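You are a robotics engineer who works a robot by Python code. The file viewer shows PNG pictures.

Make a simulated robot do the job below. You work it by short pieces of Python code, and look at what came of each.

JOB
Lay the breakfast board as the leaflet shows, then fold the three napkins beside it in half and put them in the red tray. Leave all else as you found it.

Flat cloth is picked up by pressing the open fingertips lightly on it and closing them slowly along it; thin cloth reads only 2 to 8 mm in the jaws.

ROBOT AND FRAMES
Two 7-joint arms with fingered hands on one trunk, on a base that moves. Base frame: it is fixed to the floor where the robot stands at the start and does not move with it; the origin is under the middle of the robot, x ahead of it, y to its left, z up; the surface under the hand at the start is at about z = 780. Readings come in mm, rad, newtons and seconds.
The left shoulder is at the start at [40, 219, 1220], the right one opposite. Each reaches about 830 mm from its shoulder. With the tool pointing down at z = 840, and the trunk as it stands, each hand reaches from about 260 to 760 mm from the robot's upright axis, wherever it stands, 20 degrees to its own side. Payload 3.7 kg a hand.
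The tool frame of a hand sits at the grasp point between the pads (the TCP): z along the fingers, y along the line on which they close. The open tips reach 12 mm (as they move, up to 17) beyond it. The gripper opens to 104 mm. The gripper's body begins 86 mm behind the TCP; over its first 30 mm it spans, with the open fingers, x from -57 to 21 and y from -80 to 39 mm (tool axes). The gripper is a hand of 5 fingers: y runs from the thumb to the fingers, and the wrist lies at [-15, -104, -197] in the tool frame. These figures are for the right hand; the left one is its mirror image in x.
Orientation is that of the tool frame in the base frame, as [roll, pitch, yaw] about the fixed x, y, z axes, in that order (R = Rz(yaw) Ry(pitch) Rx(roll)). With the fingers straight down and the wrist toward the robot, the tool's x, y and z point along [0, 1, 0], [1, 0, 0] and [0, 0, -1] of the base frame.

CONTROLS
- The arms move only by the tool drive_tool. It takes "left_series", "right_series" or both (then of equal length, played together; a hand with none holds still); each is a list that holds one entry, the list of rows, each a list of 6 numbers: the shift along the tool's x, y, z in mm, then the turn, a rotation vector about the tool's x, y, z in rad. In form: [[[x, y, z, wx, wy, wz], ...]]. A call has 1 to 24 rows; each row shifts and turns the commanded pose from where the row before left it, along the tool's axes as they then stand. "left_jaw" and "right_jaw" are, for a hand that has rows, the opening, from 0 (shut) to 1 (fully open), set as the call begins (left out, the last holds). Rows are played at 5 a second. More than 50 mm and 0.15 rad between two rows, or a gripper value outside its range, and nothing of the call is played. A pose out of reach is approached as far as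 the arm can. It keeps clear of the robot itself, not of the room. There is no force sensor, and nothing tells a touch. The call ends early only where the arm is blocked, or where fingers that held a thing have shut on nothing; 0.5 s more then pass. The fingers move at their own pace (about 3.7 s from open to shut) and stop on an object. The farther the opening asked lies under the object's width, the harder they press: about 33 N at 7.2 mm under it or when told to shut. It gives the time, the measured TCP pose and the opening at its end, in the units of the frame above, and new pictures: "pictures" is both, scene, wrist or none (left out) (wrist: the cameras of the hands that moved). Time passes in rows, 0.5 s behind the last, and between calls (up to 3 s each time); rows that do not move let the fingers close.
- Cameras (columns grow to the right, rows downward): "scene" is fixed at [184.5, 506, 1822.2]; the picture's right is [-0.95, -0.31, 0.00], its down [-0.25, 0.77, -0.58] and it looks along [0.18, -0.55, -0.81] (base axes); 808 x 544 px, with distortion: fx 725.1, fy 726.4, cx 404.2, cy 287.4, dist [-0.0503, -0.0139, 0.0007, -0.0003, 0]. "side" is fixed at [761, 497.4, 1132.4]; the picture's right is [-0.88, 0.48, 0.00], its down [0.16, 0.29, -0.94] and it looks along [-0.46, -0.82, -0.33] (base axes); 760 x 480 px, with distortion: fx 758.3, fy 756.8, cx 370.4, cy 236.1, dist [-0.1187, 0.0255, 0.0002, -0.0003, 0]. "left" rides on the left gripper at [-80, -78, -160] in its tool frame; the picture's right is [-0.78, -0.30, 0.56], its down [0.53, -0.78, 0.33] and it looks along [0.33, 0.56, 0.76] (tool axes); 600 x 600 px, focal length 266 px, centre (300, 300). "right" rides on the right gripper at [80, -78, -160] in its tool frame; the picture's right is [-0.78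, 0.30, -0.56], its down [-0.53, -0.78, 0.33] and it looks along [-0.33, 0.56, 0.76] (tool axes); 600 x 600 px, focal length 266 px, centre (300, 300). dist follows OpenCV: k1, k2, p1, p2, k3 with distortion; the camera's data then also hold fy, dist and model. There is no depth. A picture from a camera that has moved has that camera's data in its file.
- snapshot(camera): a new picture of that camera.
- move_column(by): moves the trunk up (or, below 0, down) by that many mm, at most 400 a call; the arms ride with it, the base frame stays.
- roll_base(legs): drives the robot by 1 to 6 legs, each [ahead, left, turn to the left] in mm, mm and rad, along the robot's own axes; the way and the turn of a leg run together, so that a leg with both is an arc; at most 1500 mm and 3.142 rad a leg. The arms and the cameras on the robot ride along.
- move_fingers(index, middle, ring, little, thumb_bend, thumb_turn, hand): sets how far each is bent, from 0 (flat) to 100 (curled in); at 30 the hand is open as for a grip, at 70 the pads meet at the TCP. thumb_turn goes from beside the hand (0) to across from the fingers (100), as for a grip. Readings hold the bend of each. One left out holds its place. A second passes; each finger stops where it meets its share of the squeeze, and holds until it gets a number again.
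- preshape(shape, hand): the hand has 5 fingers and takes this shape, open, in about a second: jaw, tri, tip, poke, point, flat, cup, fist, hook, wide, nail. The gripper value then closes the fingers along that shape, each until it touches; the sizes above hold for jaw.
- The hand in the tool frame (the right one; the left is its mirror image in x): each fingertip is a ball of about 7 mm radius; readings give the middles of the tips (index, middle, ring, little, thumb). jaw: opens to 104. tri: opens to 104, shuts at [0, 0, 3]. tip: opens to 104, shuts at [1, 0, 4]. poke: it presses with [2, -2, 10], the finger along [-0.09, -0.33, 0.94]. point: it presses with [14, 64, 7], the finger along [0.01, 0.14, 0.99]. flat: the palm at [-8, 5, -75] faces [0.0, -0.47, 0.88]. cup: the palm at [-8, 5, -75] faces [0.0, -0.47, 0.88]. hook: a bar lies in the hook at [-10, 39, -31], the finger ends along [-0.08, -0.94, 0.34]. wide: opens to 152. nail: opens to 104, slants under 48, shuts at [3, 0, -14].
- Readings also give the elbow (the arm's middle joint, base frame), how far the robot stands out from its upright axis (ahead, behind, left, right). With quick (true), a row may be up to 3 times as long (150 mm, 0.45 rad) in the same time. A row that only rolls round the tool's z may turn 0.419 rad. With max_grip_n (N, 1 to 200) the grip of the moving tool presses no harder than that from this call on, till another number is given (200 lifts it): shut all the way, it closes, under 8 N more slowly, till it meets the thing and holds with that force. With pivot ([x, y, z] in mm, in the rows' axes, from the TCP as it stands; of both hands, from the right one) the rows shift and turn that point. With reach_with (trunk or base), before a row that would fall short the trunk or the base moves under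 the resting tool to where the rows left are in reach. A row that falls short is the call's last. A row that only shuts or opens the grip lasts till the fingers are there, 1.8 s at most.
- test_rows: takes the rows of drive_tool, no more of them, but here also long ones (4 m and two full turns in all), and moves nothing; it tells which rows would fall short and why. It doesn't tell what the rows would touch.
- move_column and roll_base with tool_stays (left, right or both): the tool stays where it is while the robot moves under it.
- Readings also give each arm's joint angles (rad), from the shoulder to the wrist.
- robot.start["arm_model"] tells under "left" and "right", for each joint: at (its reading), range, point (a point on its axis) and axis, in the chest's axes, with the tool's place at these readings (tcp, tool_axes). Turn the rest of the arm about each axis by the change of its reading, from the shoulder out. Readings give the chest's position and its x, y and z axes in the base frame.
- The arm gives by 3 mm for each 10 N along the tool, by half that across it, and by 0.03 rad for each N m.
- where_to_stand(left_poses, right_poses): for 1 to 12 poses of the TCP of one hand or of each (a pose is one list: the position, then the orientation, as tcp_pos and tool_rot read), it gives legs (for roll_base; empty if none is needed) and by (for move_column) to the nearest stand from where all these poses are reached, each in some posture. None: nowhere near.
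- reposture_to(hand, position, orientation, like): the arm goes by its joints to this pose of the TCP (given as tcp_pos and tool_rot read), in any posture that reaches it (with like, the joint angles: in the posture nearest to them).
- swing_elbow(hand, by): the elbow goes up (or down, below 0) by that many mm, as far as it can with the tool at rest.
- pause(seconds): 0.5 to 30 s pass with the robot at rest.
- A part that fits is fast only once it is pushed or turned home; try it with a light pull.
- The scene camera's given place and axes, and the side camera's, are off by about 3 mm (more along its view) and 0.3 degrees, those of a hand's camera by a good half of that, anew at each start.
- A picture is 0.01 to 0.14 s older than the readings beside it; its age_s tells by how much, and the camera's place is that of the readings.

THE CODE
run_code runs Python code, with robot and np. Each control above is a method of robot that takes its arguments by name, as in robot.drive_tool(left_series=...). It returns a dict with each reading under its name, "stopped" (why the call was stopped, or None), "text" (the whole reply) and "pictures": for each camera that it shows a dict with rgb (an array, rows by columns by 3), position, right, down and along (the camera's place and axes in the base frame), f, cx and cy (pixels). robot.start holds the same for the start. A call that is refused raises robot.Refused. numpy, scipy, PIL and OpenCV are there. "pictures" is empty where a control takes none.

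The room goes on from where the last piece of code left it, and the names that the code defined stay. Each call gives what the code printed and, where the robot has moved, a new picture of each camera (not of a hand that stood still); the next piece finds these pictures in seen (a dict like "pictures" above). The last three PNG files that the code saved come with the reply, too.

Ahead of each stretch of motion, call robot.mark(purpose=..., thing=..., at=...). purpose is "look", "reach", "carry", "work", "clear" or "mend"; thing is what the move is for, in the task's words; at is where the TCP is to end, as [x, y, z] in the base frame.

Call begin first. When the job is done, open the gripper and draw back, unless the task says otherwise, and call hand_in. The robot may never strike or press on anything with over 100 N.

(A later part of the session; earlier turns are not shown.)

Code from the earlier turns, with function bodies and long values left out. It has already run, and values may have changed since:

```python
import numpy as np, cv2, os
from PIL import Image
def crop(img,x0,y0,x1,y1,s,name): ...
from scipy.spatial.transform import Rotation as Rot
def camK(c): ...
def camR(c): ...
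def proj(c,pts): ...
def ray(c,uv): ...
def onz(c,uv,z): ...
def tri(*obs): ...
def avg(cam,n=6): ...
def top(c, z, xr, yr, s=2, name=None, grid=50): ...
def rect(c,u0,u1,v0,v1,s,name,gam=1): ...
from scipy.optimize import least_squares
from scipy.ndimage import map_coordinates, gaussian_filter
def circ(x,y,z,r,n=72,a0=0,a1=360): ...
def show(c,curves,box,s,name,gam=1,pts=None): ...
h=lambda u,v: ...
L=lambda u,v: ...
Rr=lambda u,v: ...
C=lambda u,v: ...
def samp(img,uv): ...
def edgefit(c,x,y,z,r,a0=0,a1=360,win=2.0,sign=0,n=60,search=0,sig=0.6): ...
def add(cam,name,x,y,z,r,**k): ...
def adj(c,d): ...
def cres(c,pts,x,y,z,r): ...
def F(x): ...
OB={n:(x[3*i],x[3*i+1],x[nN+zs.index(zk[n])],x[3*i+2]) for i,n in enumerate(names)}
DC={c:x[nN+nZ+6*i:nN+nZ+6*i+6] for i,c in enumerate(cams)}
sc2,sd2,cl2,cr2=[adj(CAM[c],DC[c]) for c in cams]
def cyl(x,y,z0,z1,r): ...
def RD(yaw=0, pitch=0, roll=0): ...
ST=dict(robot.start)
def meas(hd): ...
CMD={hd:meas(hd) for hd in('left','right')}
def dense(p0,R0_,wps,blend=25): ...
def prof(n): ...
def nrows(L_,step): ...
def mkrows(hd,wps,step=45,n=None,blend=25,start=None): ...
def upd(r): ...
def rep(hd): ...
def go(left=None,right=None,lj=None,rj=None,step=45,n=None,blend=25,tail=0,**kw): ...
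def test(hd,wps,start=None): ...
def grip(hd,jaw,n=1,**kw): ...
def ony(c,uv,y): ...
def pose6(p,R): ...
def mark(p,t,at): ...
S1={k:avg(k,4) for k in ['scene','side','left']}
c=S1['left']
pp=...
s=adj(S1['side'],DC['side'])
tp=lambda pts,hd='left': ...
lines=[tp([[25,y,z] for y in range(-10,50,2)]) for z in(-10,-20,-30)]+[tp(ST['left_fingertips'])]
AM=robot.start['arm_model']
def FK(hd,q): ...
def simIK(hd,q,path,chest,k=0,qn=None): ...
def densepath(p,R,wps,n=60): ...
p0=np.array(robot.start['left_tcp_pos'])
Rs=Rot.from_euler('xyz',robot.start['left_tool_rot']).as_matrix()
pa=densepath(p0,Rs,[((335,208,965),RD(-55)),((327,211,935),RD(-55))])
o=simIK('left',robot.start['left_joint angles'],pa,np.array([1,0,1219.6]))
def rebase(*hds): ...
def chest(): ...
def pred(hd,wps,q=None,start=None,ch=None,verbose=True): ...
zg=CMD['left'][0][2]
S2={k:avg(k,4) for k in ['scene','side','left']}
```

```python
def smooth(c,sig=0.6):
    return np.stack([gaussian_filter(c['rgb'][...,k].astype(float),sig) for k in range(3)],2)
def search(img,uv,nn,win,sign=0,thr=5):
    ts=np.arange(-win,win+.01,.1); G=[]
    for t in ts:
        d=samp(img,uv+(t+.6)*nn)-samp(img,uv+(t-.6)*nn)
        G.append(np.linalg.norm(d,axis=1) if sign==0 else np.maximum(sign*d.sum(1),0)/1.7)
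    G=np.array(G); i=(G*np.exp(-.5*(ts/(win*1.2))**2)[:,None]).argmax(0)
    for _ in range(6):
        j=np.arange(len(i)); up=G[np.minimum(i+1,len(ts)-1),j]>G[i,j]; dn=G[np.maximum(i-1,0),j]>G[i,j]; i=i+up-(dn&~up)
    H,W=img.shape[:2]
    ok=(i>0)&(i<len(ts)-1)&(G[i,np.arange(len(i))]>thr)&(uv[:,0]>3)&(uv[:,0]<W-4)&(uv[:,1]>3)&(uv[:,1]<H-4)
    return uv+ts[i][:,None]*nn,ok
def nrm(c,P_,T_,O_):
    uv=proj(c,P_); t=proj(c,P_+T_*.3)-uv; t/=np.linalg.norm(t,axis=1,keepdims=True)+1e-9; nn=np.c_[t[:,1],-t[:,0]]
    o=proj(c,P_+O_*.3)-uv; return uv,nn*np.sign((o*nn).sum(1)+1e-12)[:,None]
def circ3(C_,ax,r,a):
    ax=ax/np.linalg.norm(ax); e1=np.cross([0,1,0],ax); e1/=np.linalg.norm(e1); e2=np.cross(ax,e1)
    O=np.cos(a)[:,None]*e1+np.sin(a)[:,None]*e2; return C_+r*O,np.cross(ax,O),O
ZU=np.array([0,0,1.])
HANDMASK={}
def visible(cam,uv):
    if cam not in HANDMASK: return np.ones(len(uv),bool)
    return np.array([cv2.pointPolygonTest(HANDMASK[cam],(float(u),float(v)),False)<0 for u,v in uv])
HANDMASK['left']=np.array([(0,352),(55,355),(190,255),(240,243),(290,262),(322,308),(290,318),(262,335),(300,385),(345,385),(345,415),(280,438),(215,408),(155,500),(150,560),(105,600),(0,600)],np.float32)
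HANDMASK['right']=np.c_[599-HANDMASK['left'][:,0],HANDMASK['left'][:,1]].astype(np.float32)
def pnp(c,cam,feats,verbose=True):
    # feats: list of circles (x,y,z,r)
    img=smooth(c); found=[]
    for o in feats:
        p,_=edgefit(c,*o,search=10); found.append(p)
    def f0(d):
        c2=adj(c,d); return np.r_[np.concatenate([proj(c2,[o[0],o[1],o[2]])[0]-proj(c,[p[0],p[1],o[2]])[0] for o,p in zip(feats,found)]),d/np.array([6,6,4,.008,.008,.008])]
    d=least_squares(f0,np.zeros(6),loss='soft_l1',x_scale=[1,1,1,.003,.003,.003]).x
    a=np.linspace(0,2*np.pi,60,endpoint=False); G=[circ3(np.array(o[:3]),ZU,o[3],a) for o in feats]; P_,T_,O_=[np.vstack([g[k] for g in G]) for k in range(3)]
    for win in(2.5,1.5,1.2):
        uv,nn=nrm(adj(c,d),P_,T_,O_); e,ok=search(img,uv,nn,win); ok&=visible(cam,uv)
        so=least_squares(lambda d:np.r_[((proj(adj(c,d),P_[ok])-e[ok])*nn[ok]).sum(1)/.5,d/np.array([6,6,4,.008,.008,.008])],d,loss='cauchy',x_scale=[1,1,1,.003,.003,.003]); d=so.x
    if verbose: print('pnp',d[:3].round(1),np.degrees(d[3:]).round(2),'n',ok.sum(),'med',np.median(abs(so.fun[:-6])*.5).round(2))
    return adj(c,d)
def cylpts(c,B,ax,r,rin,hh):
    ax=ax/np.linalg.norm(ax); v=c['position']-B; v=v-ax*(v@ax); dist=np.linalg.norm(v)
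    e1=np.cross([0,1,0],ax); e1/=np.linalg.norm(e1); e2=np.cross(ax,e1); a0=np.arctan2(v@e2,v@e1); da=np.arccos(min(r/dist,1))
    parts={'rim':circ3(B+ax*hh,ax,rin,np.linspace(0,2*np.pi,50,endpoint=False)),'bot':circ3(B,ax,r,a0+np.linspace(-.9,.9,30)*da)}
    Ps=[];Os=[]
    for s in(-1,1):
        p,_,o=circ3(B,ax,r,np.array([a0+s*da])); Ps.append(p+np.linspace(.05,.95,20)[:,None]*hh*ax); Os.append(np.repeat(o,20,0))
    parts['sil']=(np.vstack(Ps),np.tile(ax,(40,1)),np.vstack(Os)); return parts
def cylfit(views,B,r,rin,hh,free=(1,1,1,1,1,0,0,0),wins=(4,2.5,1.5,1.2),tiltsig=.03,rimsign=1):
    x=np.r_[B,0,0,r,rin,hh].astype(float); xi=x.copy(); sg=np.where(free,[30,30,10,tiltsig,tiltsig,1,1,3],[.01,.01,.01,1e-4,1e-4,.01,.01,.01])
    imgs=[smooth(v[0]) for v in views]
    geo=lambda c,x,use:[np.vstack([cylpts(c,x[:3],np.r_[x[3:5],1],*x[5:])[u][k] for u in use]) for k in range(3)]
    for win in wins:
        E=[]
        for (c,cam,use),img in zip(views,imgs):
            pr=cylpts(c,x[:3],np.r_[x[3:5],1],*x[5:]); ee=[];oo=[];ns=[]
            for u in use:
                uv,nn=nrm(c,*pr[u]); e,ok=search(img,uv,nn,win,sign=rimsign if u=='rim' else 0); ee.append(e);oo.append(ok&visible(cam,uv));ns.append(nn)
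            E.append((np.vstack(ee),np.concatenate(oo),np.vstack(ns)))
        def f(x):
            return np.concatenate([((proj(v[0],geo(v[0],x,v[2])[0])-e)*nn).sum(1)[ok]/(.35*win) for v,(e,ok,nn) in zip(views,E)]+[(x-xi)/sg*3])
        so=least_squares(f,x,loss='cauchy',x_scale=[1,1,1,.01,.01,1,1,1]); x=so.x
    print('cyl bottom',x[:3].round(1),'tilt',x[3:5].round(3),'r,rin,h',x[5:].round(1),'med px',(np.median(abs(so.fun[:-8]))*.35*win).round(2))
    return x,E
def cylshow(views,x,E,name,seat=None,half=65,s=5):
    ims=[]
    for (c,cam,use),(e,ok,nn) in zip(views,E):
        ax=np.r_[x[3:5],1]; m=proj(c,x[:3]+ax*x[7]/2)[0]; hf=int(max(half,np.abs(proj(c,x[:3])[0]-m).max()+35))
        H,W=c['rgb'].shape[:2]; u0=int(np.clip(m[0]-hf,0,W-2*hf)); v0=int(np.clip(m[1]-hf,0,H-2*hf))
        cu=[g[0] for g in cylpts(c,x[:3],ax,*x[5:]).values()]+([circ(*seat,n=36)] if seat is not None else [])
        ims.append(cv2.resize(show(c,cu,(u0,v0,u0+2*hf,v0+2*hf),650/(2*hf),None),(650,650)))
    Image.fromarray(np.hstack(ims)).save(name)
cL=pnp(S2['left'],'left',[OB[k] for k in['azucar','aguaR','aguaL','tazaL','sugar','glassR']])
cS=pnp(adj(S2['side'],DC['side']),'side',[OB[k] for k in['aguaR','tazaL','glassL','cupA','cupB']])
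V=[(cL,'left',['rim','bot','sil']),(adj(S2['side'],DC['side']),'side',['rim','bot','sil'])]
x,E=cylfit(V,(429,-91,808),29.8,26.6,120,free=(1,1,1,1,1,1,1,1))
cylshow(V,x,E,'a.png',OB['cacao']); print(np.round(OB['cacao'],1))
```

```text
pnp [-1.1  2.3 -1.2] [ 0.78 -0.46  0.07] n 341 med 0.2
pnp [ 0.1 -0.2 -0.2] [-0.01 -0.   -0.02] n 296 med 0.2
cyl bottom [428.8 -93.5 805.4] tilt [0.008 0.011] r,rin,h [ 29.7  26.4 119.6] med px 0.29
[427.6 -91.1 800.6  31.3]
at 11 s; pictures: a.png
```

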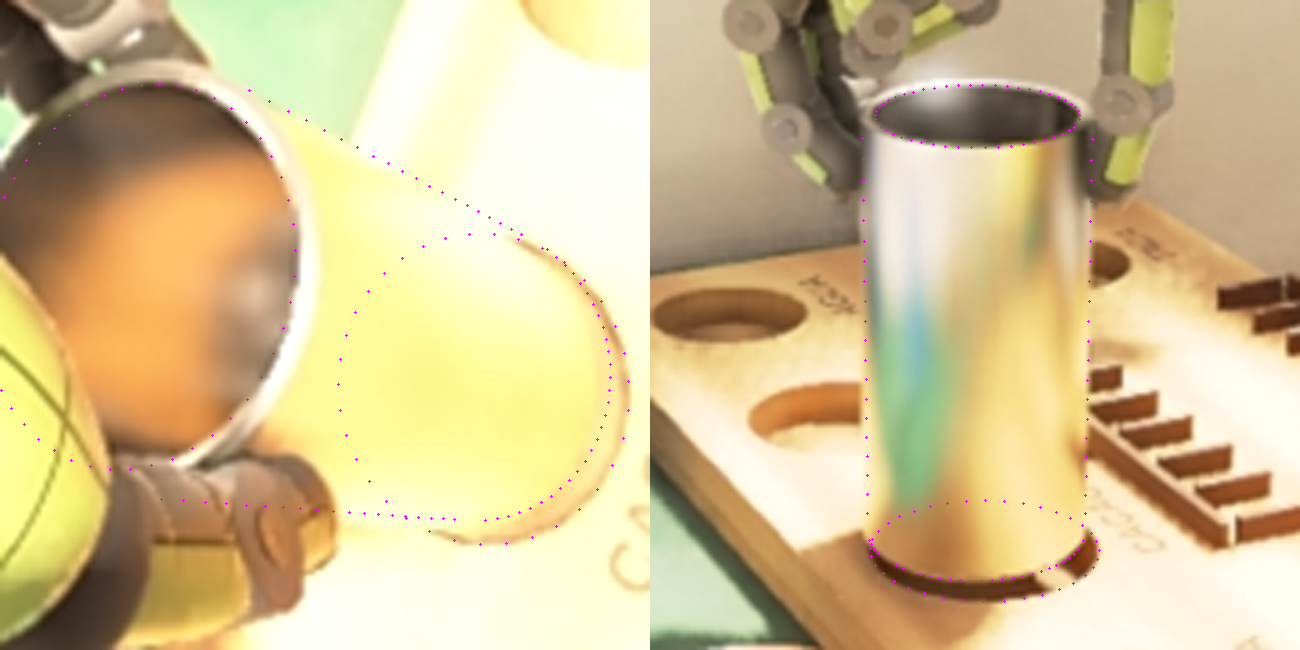

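```python
img=smooth(sd2)
for nm in['cacao','tazaL','aguaL','azucar']:
    o=OB[nm]; sc_=[]
    for dz in np.arange(6,18,.25):
        P_,T_,O_=circ3(np.array([o[0],o[1],o[2]-dz]),ZU,o[3],np.radians(np.linspace(215,265,15))); uv,nn=nrm(sd2,P_,T_,O_)
        sc_.append(np.linalg.norm(samp(img,uv+.6*nn)-samp(img,uv-.6*nn),axis=1).mean())
    print(nm,np.arange(6,18,.25)[np.argmax(sc_)])
def steps(hd,pts,jaw=None,R=None,**kw):
    # explicit rows through base-frame points
    p,Rc=CMD[hd]; rows=[]
    for w in pts:
        q,Q=(np.array(w[0],float),w[1]) if isinstance(w,tuple) and len(w)==2 else (np.array(w,float),Rc)
        rows.append(list(map(float,np.r_[Rc.T@(q-p),Rot.from_matrix(Rc.T@Q).as_rotvec()]))); p,Rc=q,Q
    a={hd+'_series':[rows]}
    if jaw is not None: a[hd+'_jaw']=jaw
    r=robot.drive_tool(**a,**kw); upd(r); CMD[hd]=(p,Rc); rep(hd)
    if r['stopped']: print(r['text'])
    return r
def seat_down(hd,dxy,dz,first=1.0):
    rebase(hd); p=CMD[hd][0]; d=np.r_[dxy,0]
    pts=[p+d-[0,0,first],p+d-[0,0,first+.5]]; n=int(np.ceil((dz-first-.5)/4.5))
    pts+=[p+d-[0,0,z] for z in np.linspace(first+.5,dz,n+1)[1:]]
    return steps(hd,pts)
seat_down('left',(-1.2,2.4),16.5)
S3={k:avg(k,3) for k in ['side','left']}
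cL=pnp(S3['left'],'left',[OB[k] for k in['azucar','aguaR','aguaL','tazaL','sugar','glassR']])
V=[(cL,'left',['rim','sil']),(adj(S3['side'],DC['side']),'side',['rim','sil'])]
x,E=cylfit(V,(427.6,-91.1,789),29.7,26.4,119.6)
cylshow(V,x,E,'a.png',OB['cacao'])
```

```text
cacao 14.5
tazaL 13.75
aguaL 14.5
azucar 14.75
left t 12.6 pos [428.5 -94.3 899.1] err [-0.6  0.2  0.7] [0. 0. 0.] w 49.9 q [0.709, 0.113, -1.004, 1.78, 0.469, -1.421, 0.38] stop None
pnp [-0.9  2.4 -1. ] [ 0.79 -0.4   0.06] n 337 med 0.19
cyl bottom [426.9 -90.  790.2] tilt [0.017 0.009] r,rin,h [ 29.7  26.4 119.6] med px 0.39
at 13 s; pictures: scene, left, side, a.png
```

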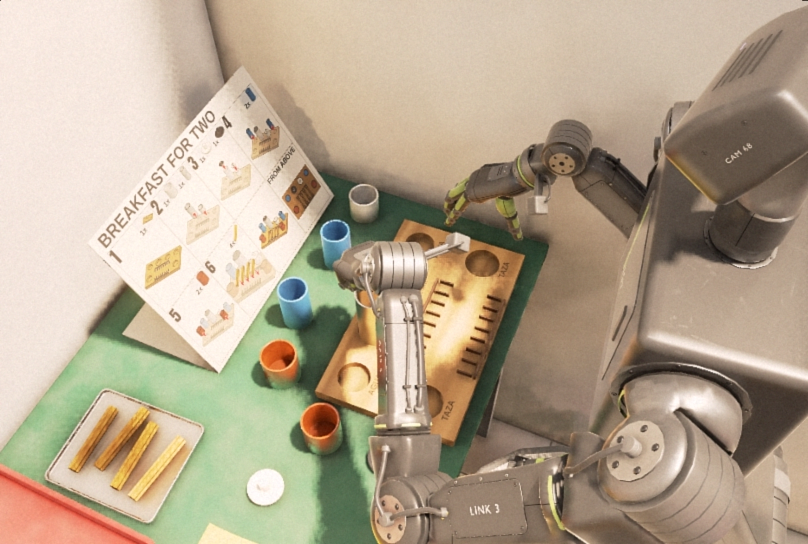

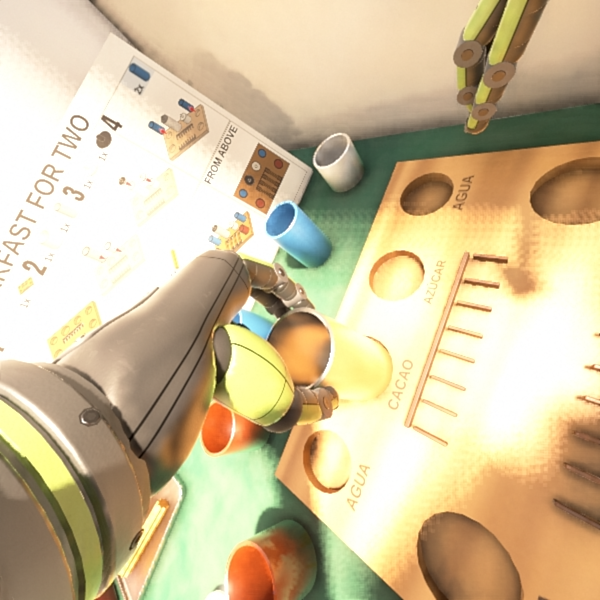

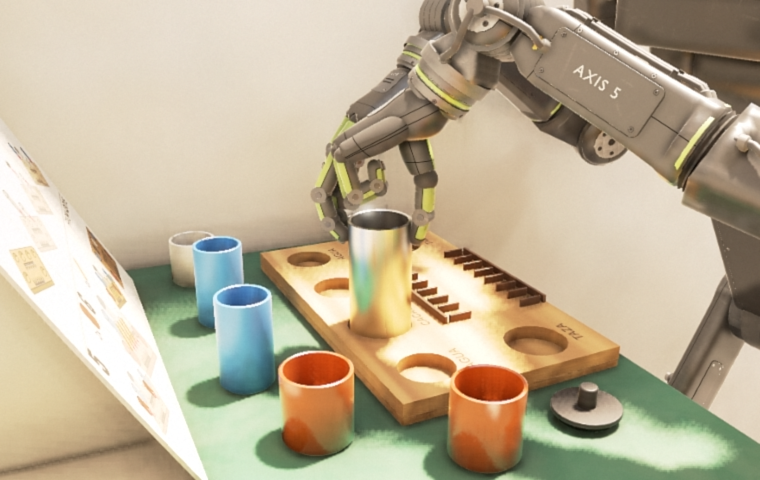

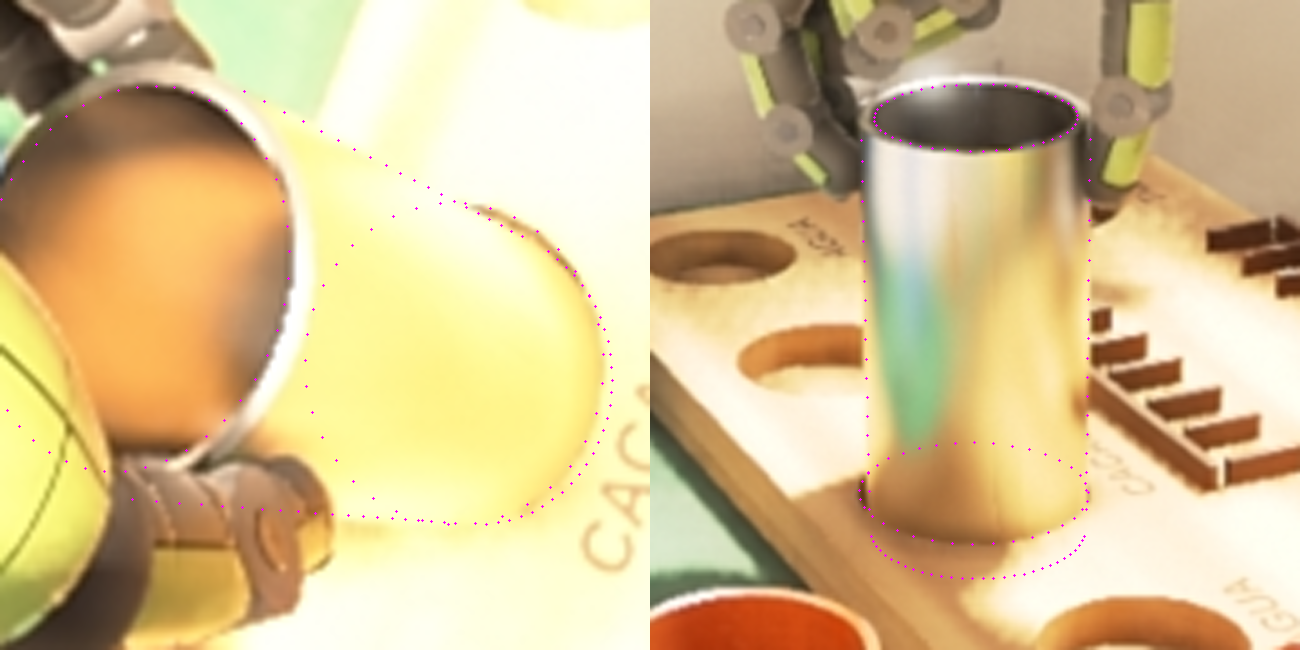

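```python
p=CMD['left'][0]
steps('left',[p-[0,0,2],p-[0,0,3.5]])
mark('clear','cocoa pot',(420,-80,945))
grip('left',0.75)
rebase()
go(left=[(CMD['left'][0]+[0,0,50],None)],step=30)
for b in[(70,100),(70,140),(40,140)]:
    print('BASE',b); ch=chest()+[b[0],b[1],0]; p,R=meas('right'); st=(p+[b[0],b[1],0],R)
    pred('right',[((440,-270,905),RD(-5)),((542,-342,880),RD(-10,0,-10)),((542,-342,818),RD(-10,0,-10)),((510,-330,860),RD(-10,0,-10)),((421,-191,850),RD(0,0,-10)),((421,-191,960),RD(0)),((497,213,900),RD(30)),((497,213,805),RD(30)),((421,-191,960),RD(0)),((548,-219,900),RD(0)),((415,-287,880),RD(0)),((420,-287,960),RD(0)),((550,25,940),RD(10)),((550,25,830),RD(10)),((297,-279,960),RD(0)),((297,-279,835),RD(0))],start=st,ch=ch)
```

```text
left t 13.3 pos [428.4 -95.  896.5] err [-0.7 -0.5  1.6] [-0.001 -0.001 -0.   ] w 49.9 q [0.705, 0.113, -1.007, 1.775, 0.464, -1.412, 0.379] stop None
left t 14.6 pos [428.8 -94.  895.3] err [-0.3  0.5  0.4] [0. 0. 0.] w 79.0 q [0.703, 0.115, -1.007, 1.775, 0.464, -1.41, 0.379] stop None
left t 16.1 pos [428.6 -94.7 944.5] err [-0.2 -0.7 -0.8] [ 0. -0.  0.] w 79.0 q [0.778, 0.084, -0.958, 1.827, 0.52, -1.536, 0.396] stop None
BASE (70, 100)
[ 440. -270.  905.] q [-0.07  0.34  0.45  2.26  0.49 -1.64 -0.05] elb [ 106. -233.  923.] ey -233.0 -184.0 ez 918.0 margin j4 0.03 res 0.0
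[ 542. -342.  880.] q [ 0.2   0.43  0.27  1.82  0.25 -1.45 -0.07] elb [ 185. -257.  944.] ey -257.0 -233.0 ez 923.0 margin j4 0.26 res 0.0
[ 542. -342.  818.] q [ 0.13  0.38  0.26  1.7   0.22 -1.26 -0.08] elb [ 168. -243.  933.] ey -257.0 -243.0 ez 933.0 margin j6 0.55 res 0.0
[ 510. -330.  860.] q [ 0.07  0.39  0.3   1.92  0.25 -1.43 -0.06] elb [ 149. -247.  932.] ey -247.0 -243.0 ez 932.0 margin j6 0.58 res 0.0
[ 421. -191.  850.] q [-0.24  0.22  0.1   2.34  0.08 -1.46 -0.01] elb [  55. -191.  915.] ey -247.0 -191.0 ez 915.0 margin j4 0.17 res 0.0
[ 421. -191.  960.] q [ 0.05  0.28  0.3   2.49  0.42 -1.93  0.06] elb [ 145. -214.  919.] ey -214.0 -191.0 ez 914.0 margin j4 0.02 res 0.0
[497. 213. 900.] q [ 0.38 -0.25 -0.71  1.74 -0.08 -1.56  0.21] elb [237. -28. 944.] ey -214.0 -28.0 ez 911.0 margin j4 0.01 res 0.0
[497. 213. 805.] q [ 0.28 -0.18 -0.73  1.57 -0.09 -1.27  0.24] elb [210. -49. 927.] ey -49.0 -28.0 ez 927.0 margin j2 0.15 res 0.0
[ 421. -191.  960.] q [ 0.02  0.39  0.26  2.49  0.49 -1.88  0.17] elb [ 135. -246.  930.] ey -246.0 -49.0 ez 908.0 margin j4 0.02 res 0.0
[ 548. -219.  900.] q [ 0.23  0.39  0.11  1.96  0.4  -1.55  0.05] elb [ 196. -241.  940.] ey -246.0 -241.0 ez 930.0 margin j4 0.02 res 0.0
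[ 415. -287.  880.] q [-0.25  0.42  0.51  2.22  0.66 -1.47 -0.11] elb [  55. -259.  940.] ey -260.0 -241.0 ez 934.0 margin j4 0.29 res 0.0
[ 420. -287.  960.] q [-0.1   0.56  0.56  2.32  0.77 -1.73  0.03] elb [ 101. -297.  957.] ey -297.0 -259.0 ez 940.0 margin j4 0.20 res 0.0
[550.  25. 940.] q [ 0.49  0.12 -0.49  1.98  0.13 -1.74  0.39] elb [ 274. -150.  950.] ey -297.0 -150.0 ez 940.0 margin j4 0.16 res 0.0
[550.  25. 830.] q [ 0.31  0.17 -0.54  1.82  0.06 -1.4   0.41] elb [ 222. -163.  926.] ey -163.0 -150.0 ez 926.0 margin j6 0.26 res 0.0
[ 297. -279.  960.] q [-0.81  0.54  0.99  2.51  1.07 -1.4   0.07] elb [ -73. -297. 1030.] ey -322.0 -163.0 ez 923.0 margin j4 0.00 res 37.3
[ 297. -279.  835.] q [-0.81  0.34  0.63  2.36  0.77 -1.08 -0.18] elb [ -94. -236. 1006.] ey -297.0 -236.0 ez 1006.0 margin j4 0.00 res 28.1
BASE (70, 140)
[ 440. -270.  905.] q [-0.08  0.4   0.54  2.17  0.58 -1.61 -0.11] elb [ 104. -213.  932.] ey -213.0 -144.0 ez 919.0 margin j4 0.03 res 0.0
[ 542. -342.  880.] q [ 0.21  0.49  0.32  1.73  0.33 -1.41 -0.13] elb [ 185. -236.  954.] ey -236.0 -213.0 ez 932.0 margin j4 0.34 res 0.0
[ 542. -342.  818.] q [ 0.15  0.44  0.31  1.61  0.3  -1.22 -0.15] elb [ 171. -221.  942.] ey -236.0 -221.0 ez 942.0 margin j6 0.60 res 0.0
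[ 510. -330.  860.] q [ 0.07  0.46  0.36  1.83  0.33 -1.38 -0.12] elb [ 149. -226.  941.] ey -226.0 -221.0 ez 941.0 margin j6 0.63 res 0.0
[ 421. -191.  850.] q [-0.26  0.27  0.23  2.3   0.21 -1.43 -0.07] elb [  51. -169.  921.] ey -226.0 -169.0 ez 921.0 margin j4 0.21 res 0.0
[ 421. -191.  960.] q [ 0.01  0.38  0.42  2.43  0.57 -1.87  0.04] elb [ 132. -205.  929.] ey -205.0 -169.0 ez 921.0 margin j4 0.08 res 0.0
[497. 213. 900.] q [ 0.37 -0.15 -0.67  1.85  0.   -1.59  0.19] elb [236. -20. 935.] ey -205.0 -20.0 ez 914.0 margin j4 0.05 res 0.0
[497. 213. 805.] q [ 0.26 -0.08 -0.7   1.68 -0.02 -1.29  0.21] elb [205. -40. 920.] ey -40.0 -20.0 ez 920.0 margin j2 0.25 res 0.0
[ 421. -191.  960.] q [-0.05  0.51  0.38  2.43  0.65 -1.78  0.17] elb [ 115. -243.  947.] ey -243.0 -40.0 ez 910.0 margin j4 0.07 res 0.0
[ 548. -219.  900.] q [ 0.21  0.5   0.14  1.9   0.52 -1.49  0.04] elb [ 187. -235.  954.] ey -243.0 -235.0 ez 947.0 margin j4 0.08 res 0.0
[ 415. -287.  880.] q [-0.29  0.51  0.58  2.13  0.77 -1.41 -0.15] elb [  49. -245.  956.] ey -249.0 -235.0 ez 951.0 margin j4 0.39 res 0.0
[ 420. -287.  960.] q [-0.17  0.66  0.64  2.21  0.88 -1.63 -0.01] elb [  85. -283.  977.] ey -283.0 -245.0 ez 956.0 margin j4 0.30 res 0.0
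[550.  25. 940.] q [ 0.48  0.26 -0.46  2.03  0.25 -1.72  0.4 ] elb [ 270. -152.  955.] ey -283.0 -152.0 ez 953.0 margin j4 0.22 res 0.0
[550.  25. 830.] q [ 0.3   0.28 -0.51  1.86  0.16 -1.37  0.4 ] elb [ 217. -159.  932.] ey -159.0 -152.0 ez 932.0 margin j6 0.29 res 0.0
[ 297. -279.  960.] q [-0.88  0.59  1.08  2.48  1.17 -1.32 -0.02] elb [ -80. -271. 1051.] ey -306.0 -159.0 ez 932.0 margin j4 0.00 res 3.2
[ 297. -279.  835.] q [-0.84  0.42  0.71  2.26  0.91 -1.03 -0.23] elb [ -92. -222. 1019.] ey -271.0 -222.0 ez 1019.0 margin j4 0.04 res 0.0
BASE (40, 140)
[ 440. -270.  905.] q [ 0.02  0.41  0.48  2.08  0.54 -1.6  -0.1 ] elb [ 102. -215.  934.] ey -215.0 -144.0 ez 918.0 margin j4 0.03 res 0.0
[ 542. -342.  880.] q [ 0.31  0.49  0.27  1.62  0.3  -1.38 -0.14] elb [ 182. -234.  962.] ey -234.0 -215.0 ez 934.0 margin j6 0.41 res 0.0
[ 542. -342.  818.] q [ 0.25  0.44  0.26  1.5   0.28 -1.2  -0.15] elb [ 169. -221.  950.] ey -234.0 -221.0 ez 950.0 margin j6 0.63 res 0.0
[ 510. -330.  860.] q [ 0.17  0.46  0.31  1.73  0.3  -1.36 -0.12] elb [ 147. -226.  946.] ey -226.0 -221.0 ez 946.0 margin j6 0.64 res 0.0
[ 421. -191.  850.] q [-0.15  0.29  0.19  2.22  0.2  -1.44 -0.06] elb [  53. -174.  918.] ey -226.0 -174.0 ez 918.0 margin j4 0.29 res 0.0
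[ 421. -191.  960.] q [ 0.1   0.38  0.36  2.34  0.52 -1.86  0.02] elb [ 129. -203.  932.] ey -203.0 -174.0 ez 918.0 margin j6 0.15 res 0.0
[497. 213. 900.] q [ 0.43 -0.17 -0.63  1.75  0.03 -1.55  0.16] elb [224. -16. 945.] ey -203.0 -16.0 ez 919.0 margin j6 0.15 res 0.0
[497. 213. 805.] q [ 0.32 -0.11 -0.66  1.57  0.01 -1.26  0.17] elb [194. -32. 928.] ey -32.0 -16.0 ez 928.0 margin j2 0.24 res 0.0
[ 421. -191.  960.] q [ 0.06  0.48  0.31  2.34  0.59 -1.8   0.13] elb [ 117. -232.  944.] ey -232.0 -32.0 ez 914.0 margin j4 0.17 res 0.0
[ 548. -219.  900.] q [ 0.31  0.46  0.12  1.79  0.47 -1.48 -0.01] elb [ 186. -223.  957.] ey -232.0 -223.0 ez 944.0 margin j4 0.17 res 0.0
[ 415. -287.  880.] q [-0.16  0.51  0.52  2.05  0.72 -1.44 -0.16] elb [  53. -244.  949.] ey -244.0 -223.0 ez 948.0 margin j4 0.46 res 0.0
[ 420. -287.  960.] q [-0.03  0.64  0.55  2.13  0.81 -1.66 -0.04] elb [  90. -277.  971.] ey -277.0 -244.0 ez 949.0 margin j6 0.35 res 0.0
[550.  25. 940.] q [ 0.53  0.2  -0.41  1.91  0.23 -1.68  0.33] elb [ 253. -135.  960.] ey -277.0 -135.0 ez 953.0 margin j6 0.29 res 0.0
[550.  25. 830.] q [ 0.35  0.22 -0.46  1.74  0.16 -1.34  0.33] elb [ 205. -140.  935.] ey -140.0 -135.0 ez 935.0 margin j6 0.33 res 0.0
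[ 297. -279.  960.] q [-0.65  0.61  0.97  2.43  1.09 -1.47 -0.01] elb [ -62. -275. 1013.] ey -288.0 -140.0 ez 932.0 margin j4 0.06 res 0.0
[ 297. -279.  835.] q [-0.67  0.4   0.68  2.22  0.85 -1.15 -0.24] elb [ -87. -216.  986.] ey -275.0 -216.0 ez 986.0 margin j4 0.08 res 0.0
at 16 s; pictures: scene, left, side
```

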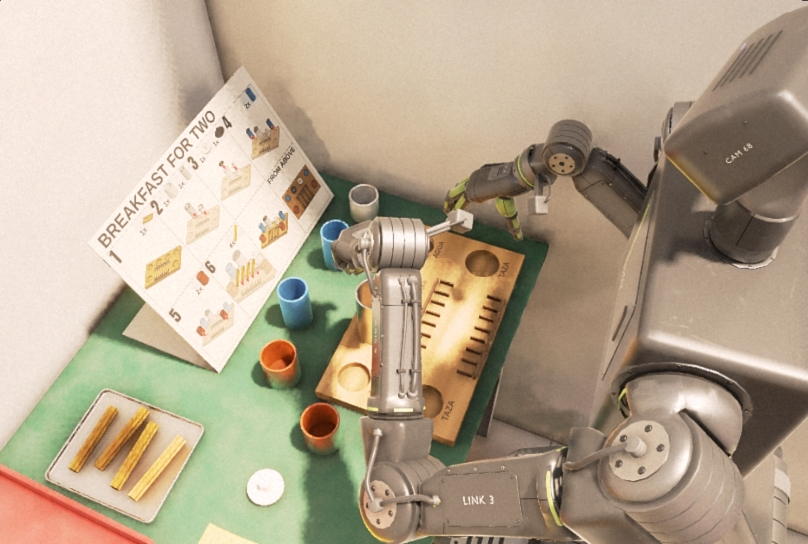

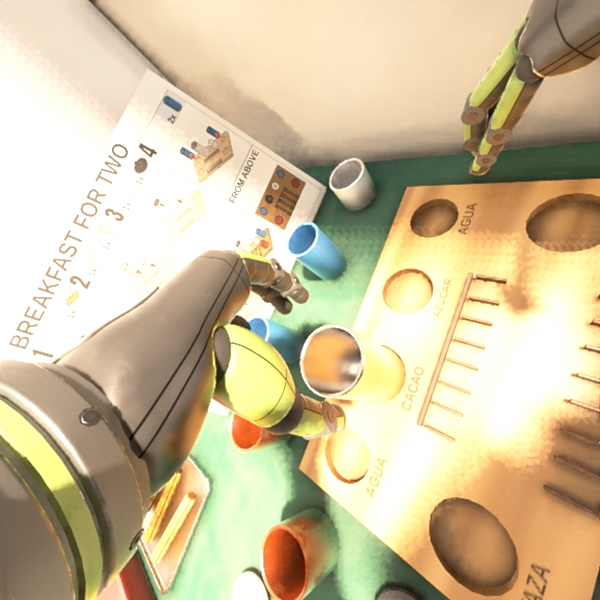

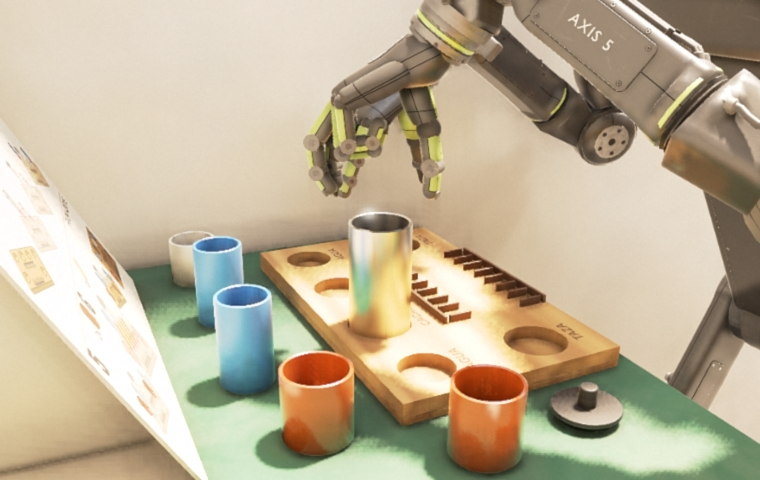

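```python
p,R=meas('right'); b=np.array([50,130,0.])
q,st=pred('right',[(p-b,R)])
pred('right',[((542,-342,872),RD(0,0,-12)),((542,-342,818),RD(0,0,-12))],q=q,start=(p,R),ch=chest()+b)
mark('reach','sugar bowl',(542,-342,818))
r=robot.roll_base(legs=[[50,130,0]],tool_stays='right'); upd(r); print(r['text'])
```

```text
[ 260. -422.  881.] q [-0.5   0.32  0.83  2.3   0.88 -1.45 -0.32] elb [ -90. -333.  953.] ey -333.0 -284.0 ez 920.0 margin j4 0.03 res 0.0
[ 542. -342.  872.] q [ 0.23  0.55  0.23  1.66  0.44 -1.32 -0.24] elb [ 169. -261.  964.] ey -261.0 -203.0 ez 945.0 margin j4 0.21 res 0.0
[ 542. -342.  818.] q [ 0.18  0.51  0.22  1.55  0.42 -1.17 -0.28] elb [ 159. -248.  953.] ey -261.0 -248.0 ez 953.0 margin j6 0.69 res 0.0
time: 19.6
left_tcp_pos: [478.2, 34.6, 944.7]
left_tool_rot: [-3.135, -0.003, 0.789]
left_width: 79.0
left_shape: tri
left_bend: [40.0, 40.0, 95.0, 96.0, 39.0, 99.0]
left_fingertips: [[-9.5, 46.2, 3.6], [9.6, 45.5, 3.8], [25.5, -7.5, -55.0], [36.1, -7.8, -61.7], [0.1, -47.5, 2.5]]
left_joint angles: [0.78, 0.086, -0.958, 1.827, 0.522, -1.536, 0.396]
left_elbow: [321.1, 359.1, 1001.9]
right_tcp_pos: [310.0, -293.3, 881.8]
right_tool_rot: [3.135, -0.005, 1.576]
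right_width: 103.7
right_shape: jaw
right_bend: [30.0, 30.0, 30.0, 30.0, 30.0, 97.0]
right_fingertips: [[6.4, 58.3, 3.7], [-11.0, 58.7, 4.4], [-28.2, 58.9, 0.0], [-43.1, 56.7, -18.6], [-0.4, -59.5, 2.0]]
right_joint angles: [-0.496, 0.318, 0.84, 2.314, 0.883, -1.457, -0.318]
right_elbow: [-39.0, -203.1, 952.9]
trunk travel left (down, up): [-457.0, 15.0]
robot x, y, heading: [53.4, 130.7, -0.001]
stands out: [490.0, 300.0, 300.0, 490.0]
chest position: [50.7, 126.4, 1219.3]
chest axes: [[1.0, 0.0014, -0.0007], [-0.0014, 1.0, 0.002], [0.0007, -0.002, 1.0]]
at 20 s; pictures: scene, left, side
```

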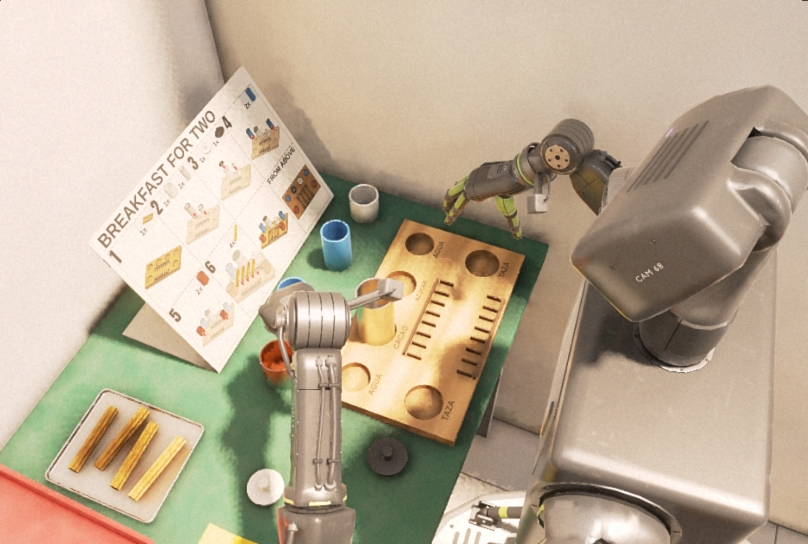

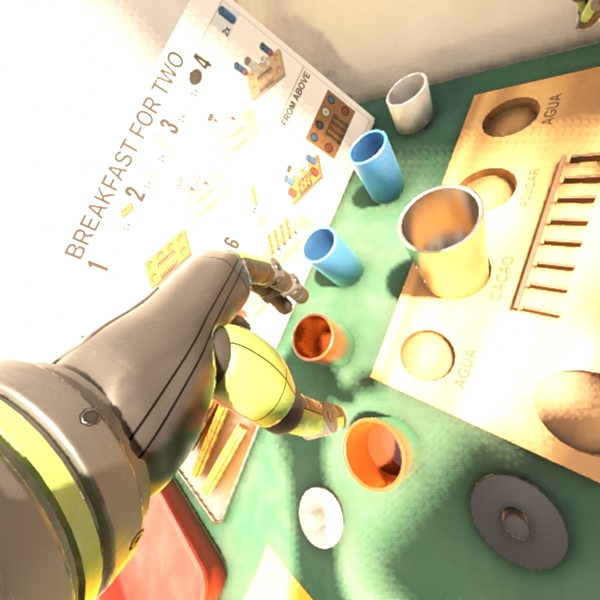

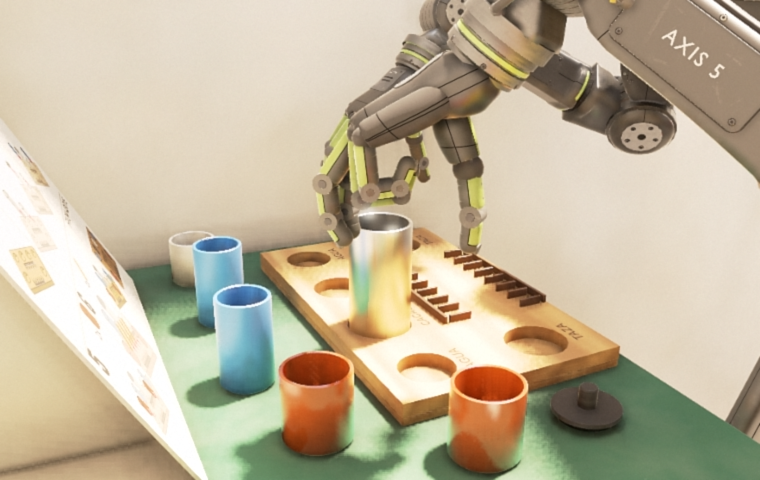

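```python
r=robot.preshape(shape='tri',hand='right'); upd(r)
rebase()
go(right=[((520,-330,880),RD(0,0,-12)),((542,-337,862),RD(0,0,-12))],rj=0.78)
c=avg('right',4); cr_=c
for z in(829,831,833):
    print(z,edgefit(c,542,-338,z,23.1,sign=1,search=8)[0])
cP=pnp(c,'right',[OB[k] for k in['azucar','aguaR','sugar','glassR','glassL']])
# where the bowl is in the told frame
def told(c,cP,P_):
    return c['position']+((np.array(P_,float)-cP['position'])@camR(cP).T)@camR(c)
print(told(c,cP,OB['sugar'][:3]), told(c,cP,OB['azucar'][:3]))
```

```text
right t 23.3 pos [ 541.4 -336.9  863.7] err [-0.6  0.1  1.7] [-0.001  0.002 -0.   ] w 81.4 q [0.206, 0.546, 0.225, 1.677, 0.431, -1.312, -0.223] stop None
829 [ 546.1 -336.3   24.1]
831 [ 545.2 -335.    23.8]
833 [ 544.2 -333.7   23.6]
pnp [ -5.2 -12.1   3.3] [ 2.06 -0.69 -0.32] n 114 med 0.39
[ 545.64857704 -335.26181761  830.67187591] [ 423.80304918 -186.89453817  796.33516018]
at 23 s; pictures: scene, right, side
```

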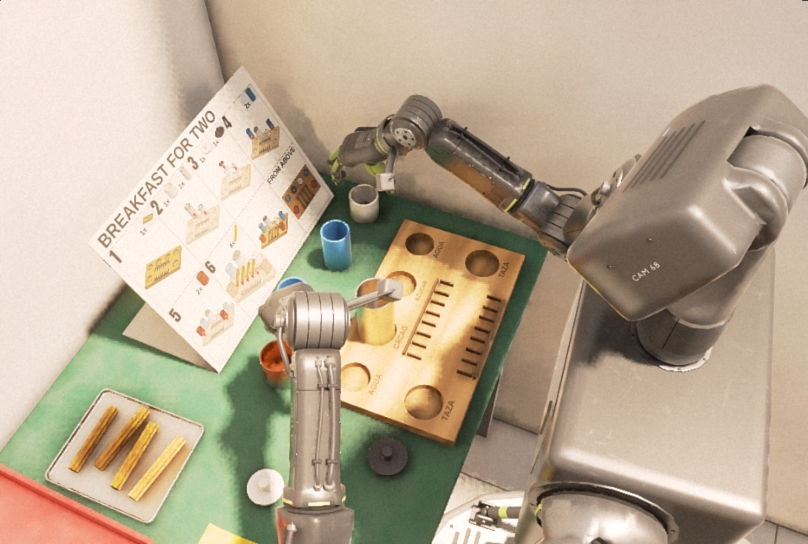

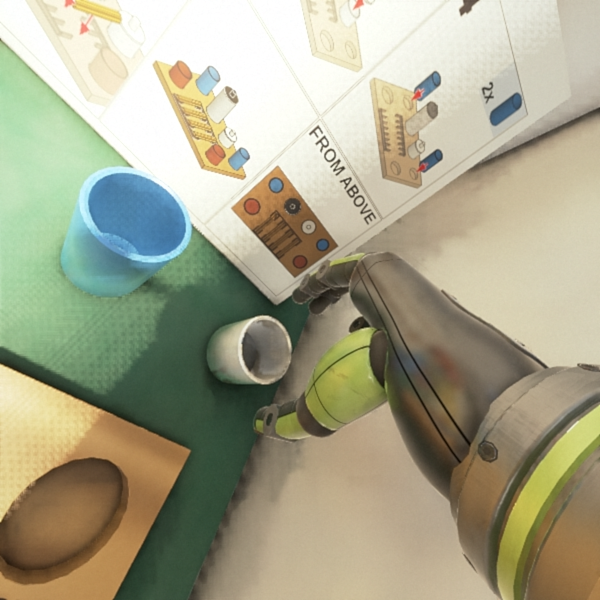

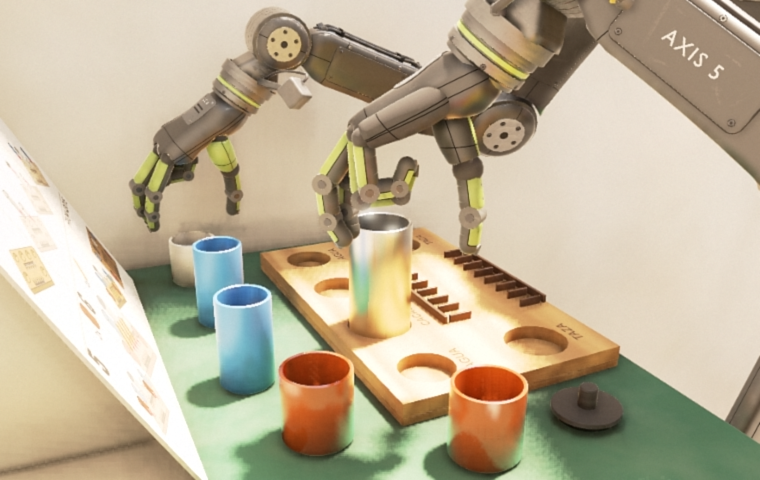

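```python
_pnp=pnp
def inview(c,cam,o,frac=.6):
    uv=proj(c,circ(*o,n=24)); H,W=c['rgb'].shape[:2]
    ok=(uv[:,0]>2)&(uv[:,0]<W-3)&(uv[:,1]>2)&(uv[:,1]<H-3)
    return (ok&visible(cam,uv)).mean()>frac
def pnp(c,cam,keys,verbose=True):
    ks=[k for k in keys if inview(c,cam,OB[k])]
    if verbose: print(ks)
    return _pnp(c,cam,[OB[k] for k in ks],verbose)
cP=pnp(c,'right',['azucar','aguaR','sugar','glassR','glassL'])
g=told(c,cP,OB['sugar'][:3]); print(g)
assert np.linalg.norm(g-[545,-335,831])<4
rebase()
go(right=[((g[0],g[1]+.7,845),None),((g[0],g[1]+.7,g[2]-15),None)],step=20,rj=0.72)
grip('right',0.0,max_grip_n=12); print(ST['right_fingertips'])
```

```text
['aguaR', 'sugar', 'glassR']
pnp [ 2.9 -1.8 -0.8] [-0.91  1.15 -1.24] n 135 med 0.26
[ 544.89906874 -335.42896508  831.6504057 ]
right t 24.6 pos [ 544.9 -334.1  815.8] err [ 0.   0.6 -0.9] [ 0.     0.002 -0.001] w 73.3 q [0.176, 0.504, 0.199, 1.578, 0.401, -1.176, -0.243] stop None
right t 26.5 pos [ 545.4 -334.1  816.3] err [ 0.5  0.6 -0.4] [-0.     0.    -0.001] w 46.1 q [0.178, 0.504, 0.199, 1.578, 0.4, -1.176, -0.241] stop None
[[9.0, 28.9, 4.2], [-9.3, 30.3, 3.4], [-25.1, -7.3, -60.5], [-35.5, -7.0, -66.5], [0.0, -32.5, 2.5]]
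at 26 s; pictures: scene, right, side
```

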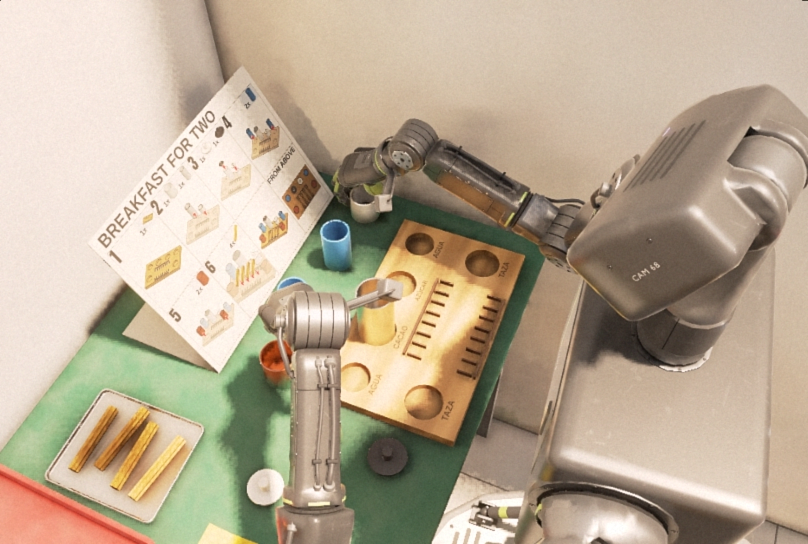

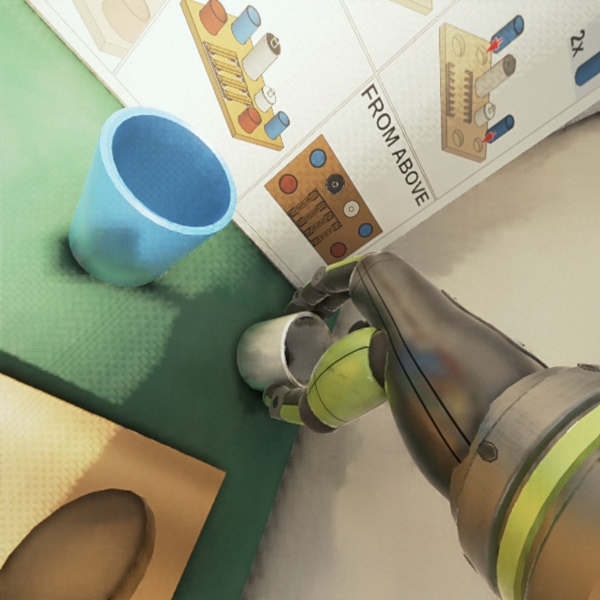

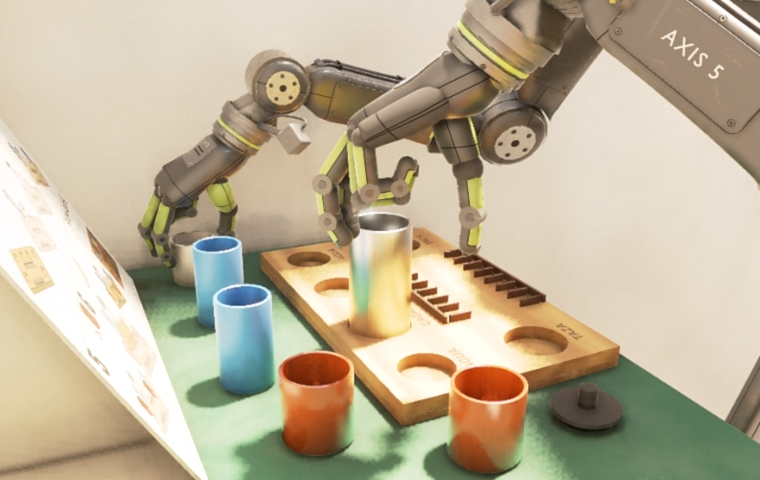

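```python
mark('carry','sugar bowl',(425,-185,822))
rebase(); pg=CMD['right'][0].copy(); zg=pg[2]
go(right=[((pg[0]-3,pg[1]+2,zg+42),None),((450,-290,zg+42),None),((425,-185,zg+38),None),((425,-185,zg+27),None)],step=36)
SEATS=['cacao','azucar','aguaR','aguaL','tazaL','tazaR']
OB['pot']=(428.2,-90.6,905.8,26.4)
def look_held(hd,keys,B,r,rin,hh,seat,use_side=('rim','bot','sil'),use_scene=None,use_hand=('rim','bot','sil'),free=(1,1,1,1,1,0,0,0),**kw):
    c=avg(hd,4); cP=pnp(c,hd,keys); V=[(cP,hd,use_hand)]
    if use_side: V.append((adj(avg('side',4),DC['side']),'side',use_side))
    if use_scene: V.append((adj(avg('scene',4),DC['scene']),'scene',use_scene))
    x,E=cylfit(V,B,r,rin,hh,free=free,**kw); cylshow(V,x,E,'a.png',seat)
    print('to seat',(np.array(seat[:3])-x[:3]).round(1)); return x,V
x,V=look_held('right',['aguaR','aguaL','tazaR','tazaL','glassR','glassL','cupA'],(421.3,-191.4,807),26.5,23.1,50,OB['azucar'],use_side=None,free=(1,1,1,1,1,1,0,0))
```

```text
right t 28.9 pos [ 424.4 -184.8  843.3] err [-0.6  0.2  0. ] [-0.001 -0.003  0.003] w 45.9 q [-0.19, 0.297, 0.098, 2.258, 0.103, -1.429, 0.012] stop None
['tazaR', 'glassL']
pnp [-1.3 -2.  -0.3] [-0.2   0.29 -0.47] n 101 med 0.19
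cyl bottom [ 418.4 -186.7  812.9] tilt [-0.014  0.039] r,rin,h [26.4 23.1 50. ] med px 0.13
to seat [  2.9  -4.6 -12.2]
at 29 s; pictures: scene, right, side, a.png
```

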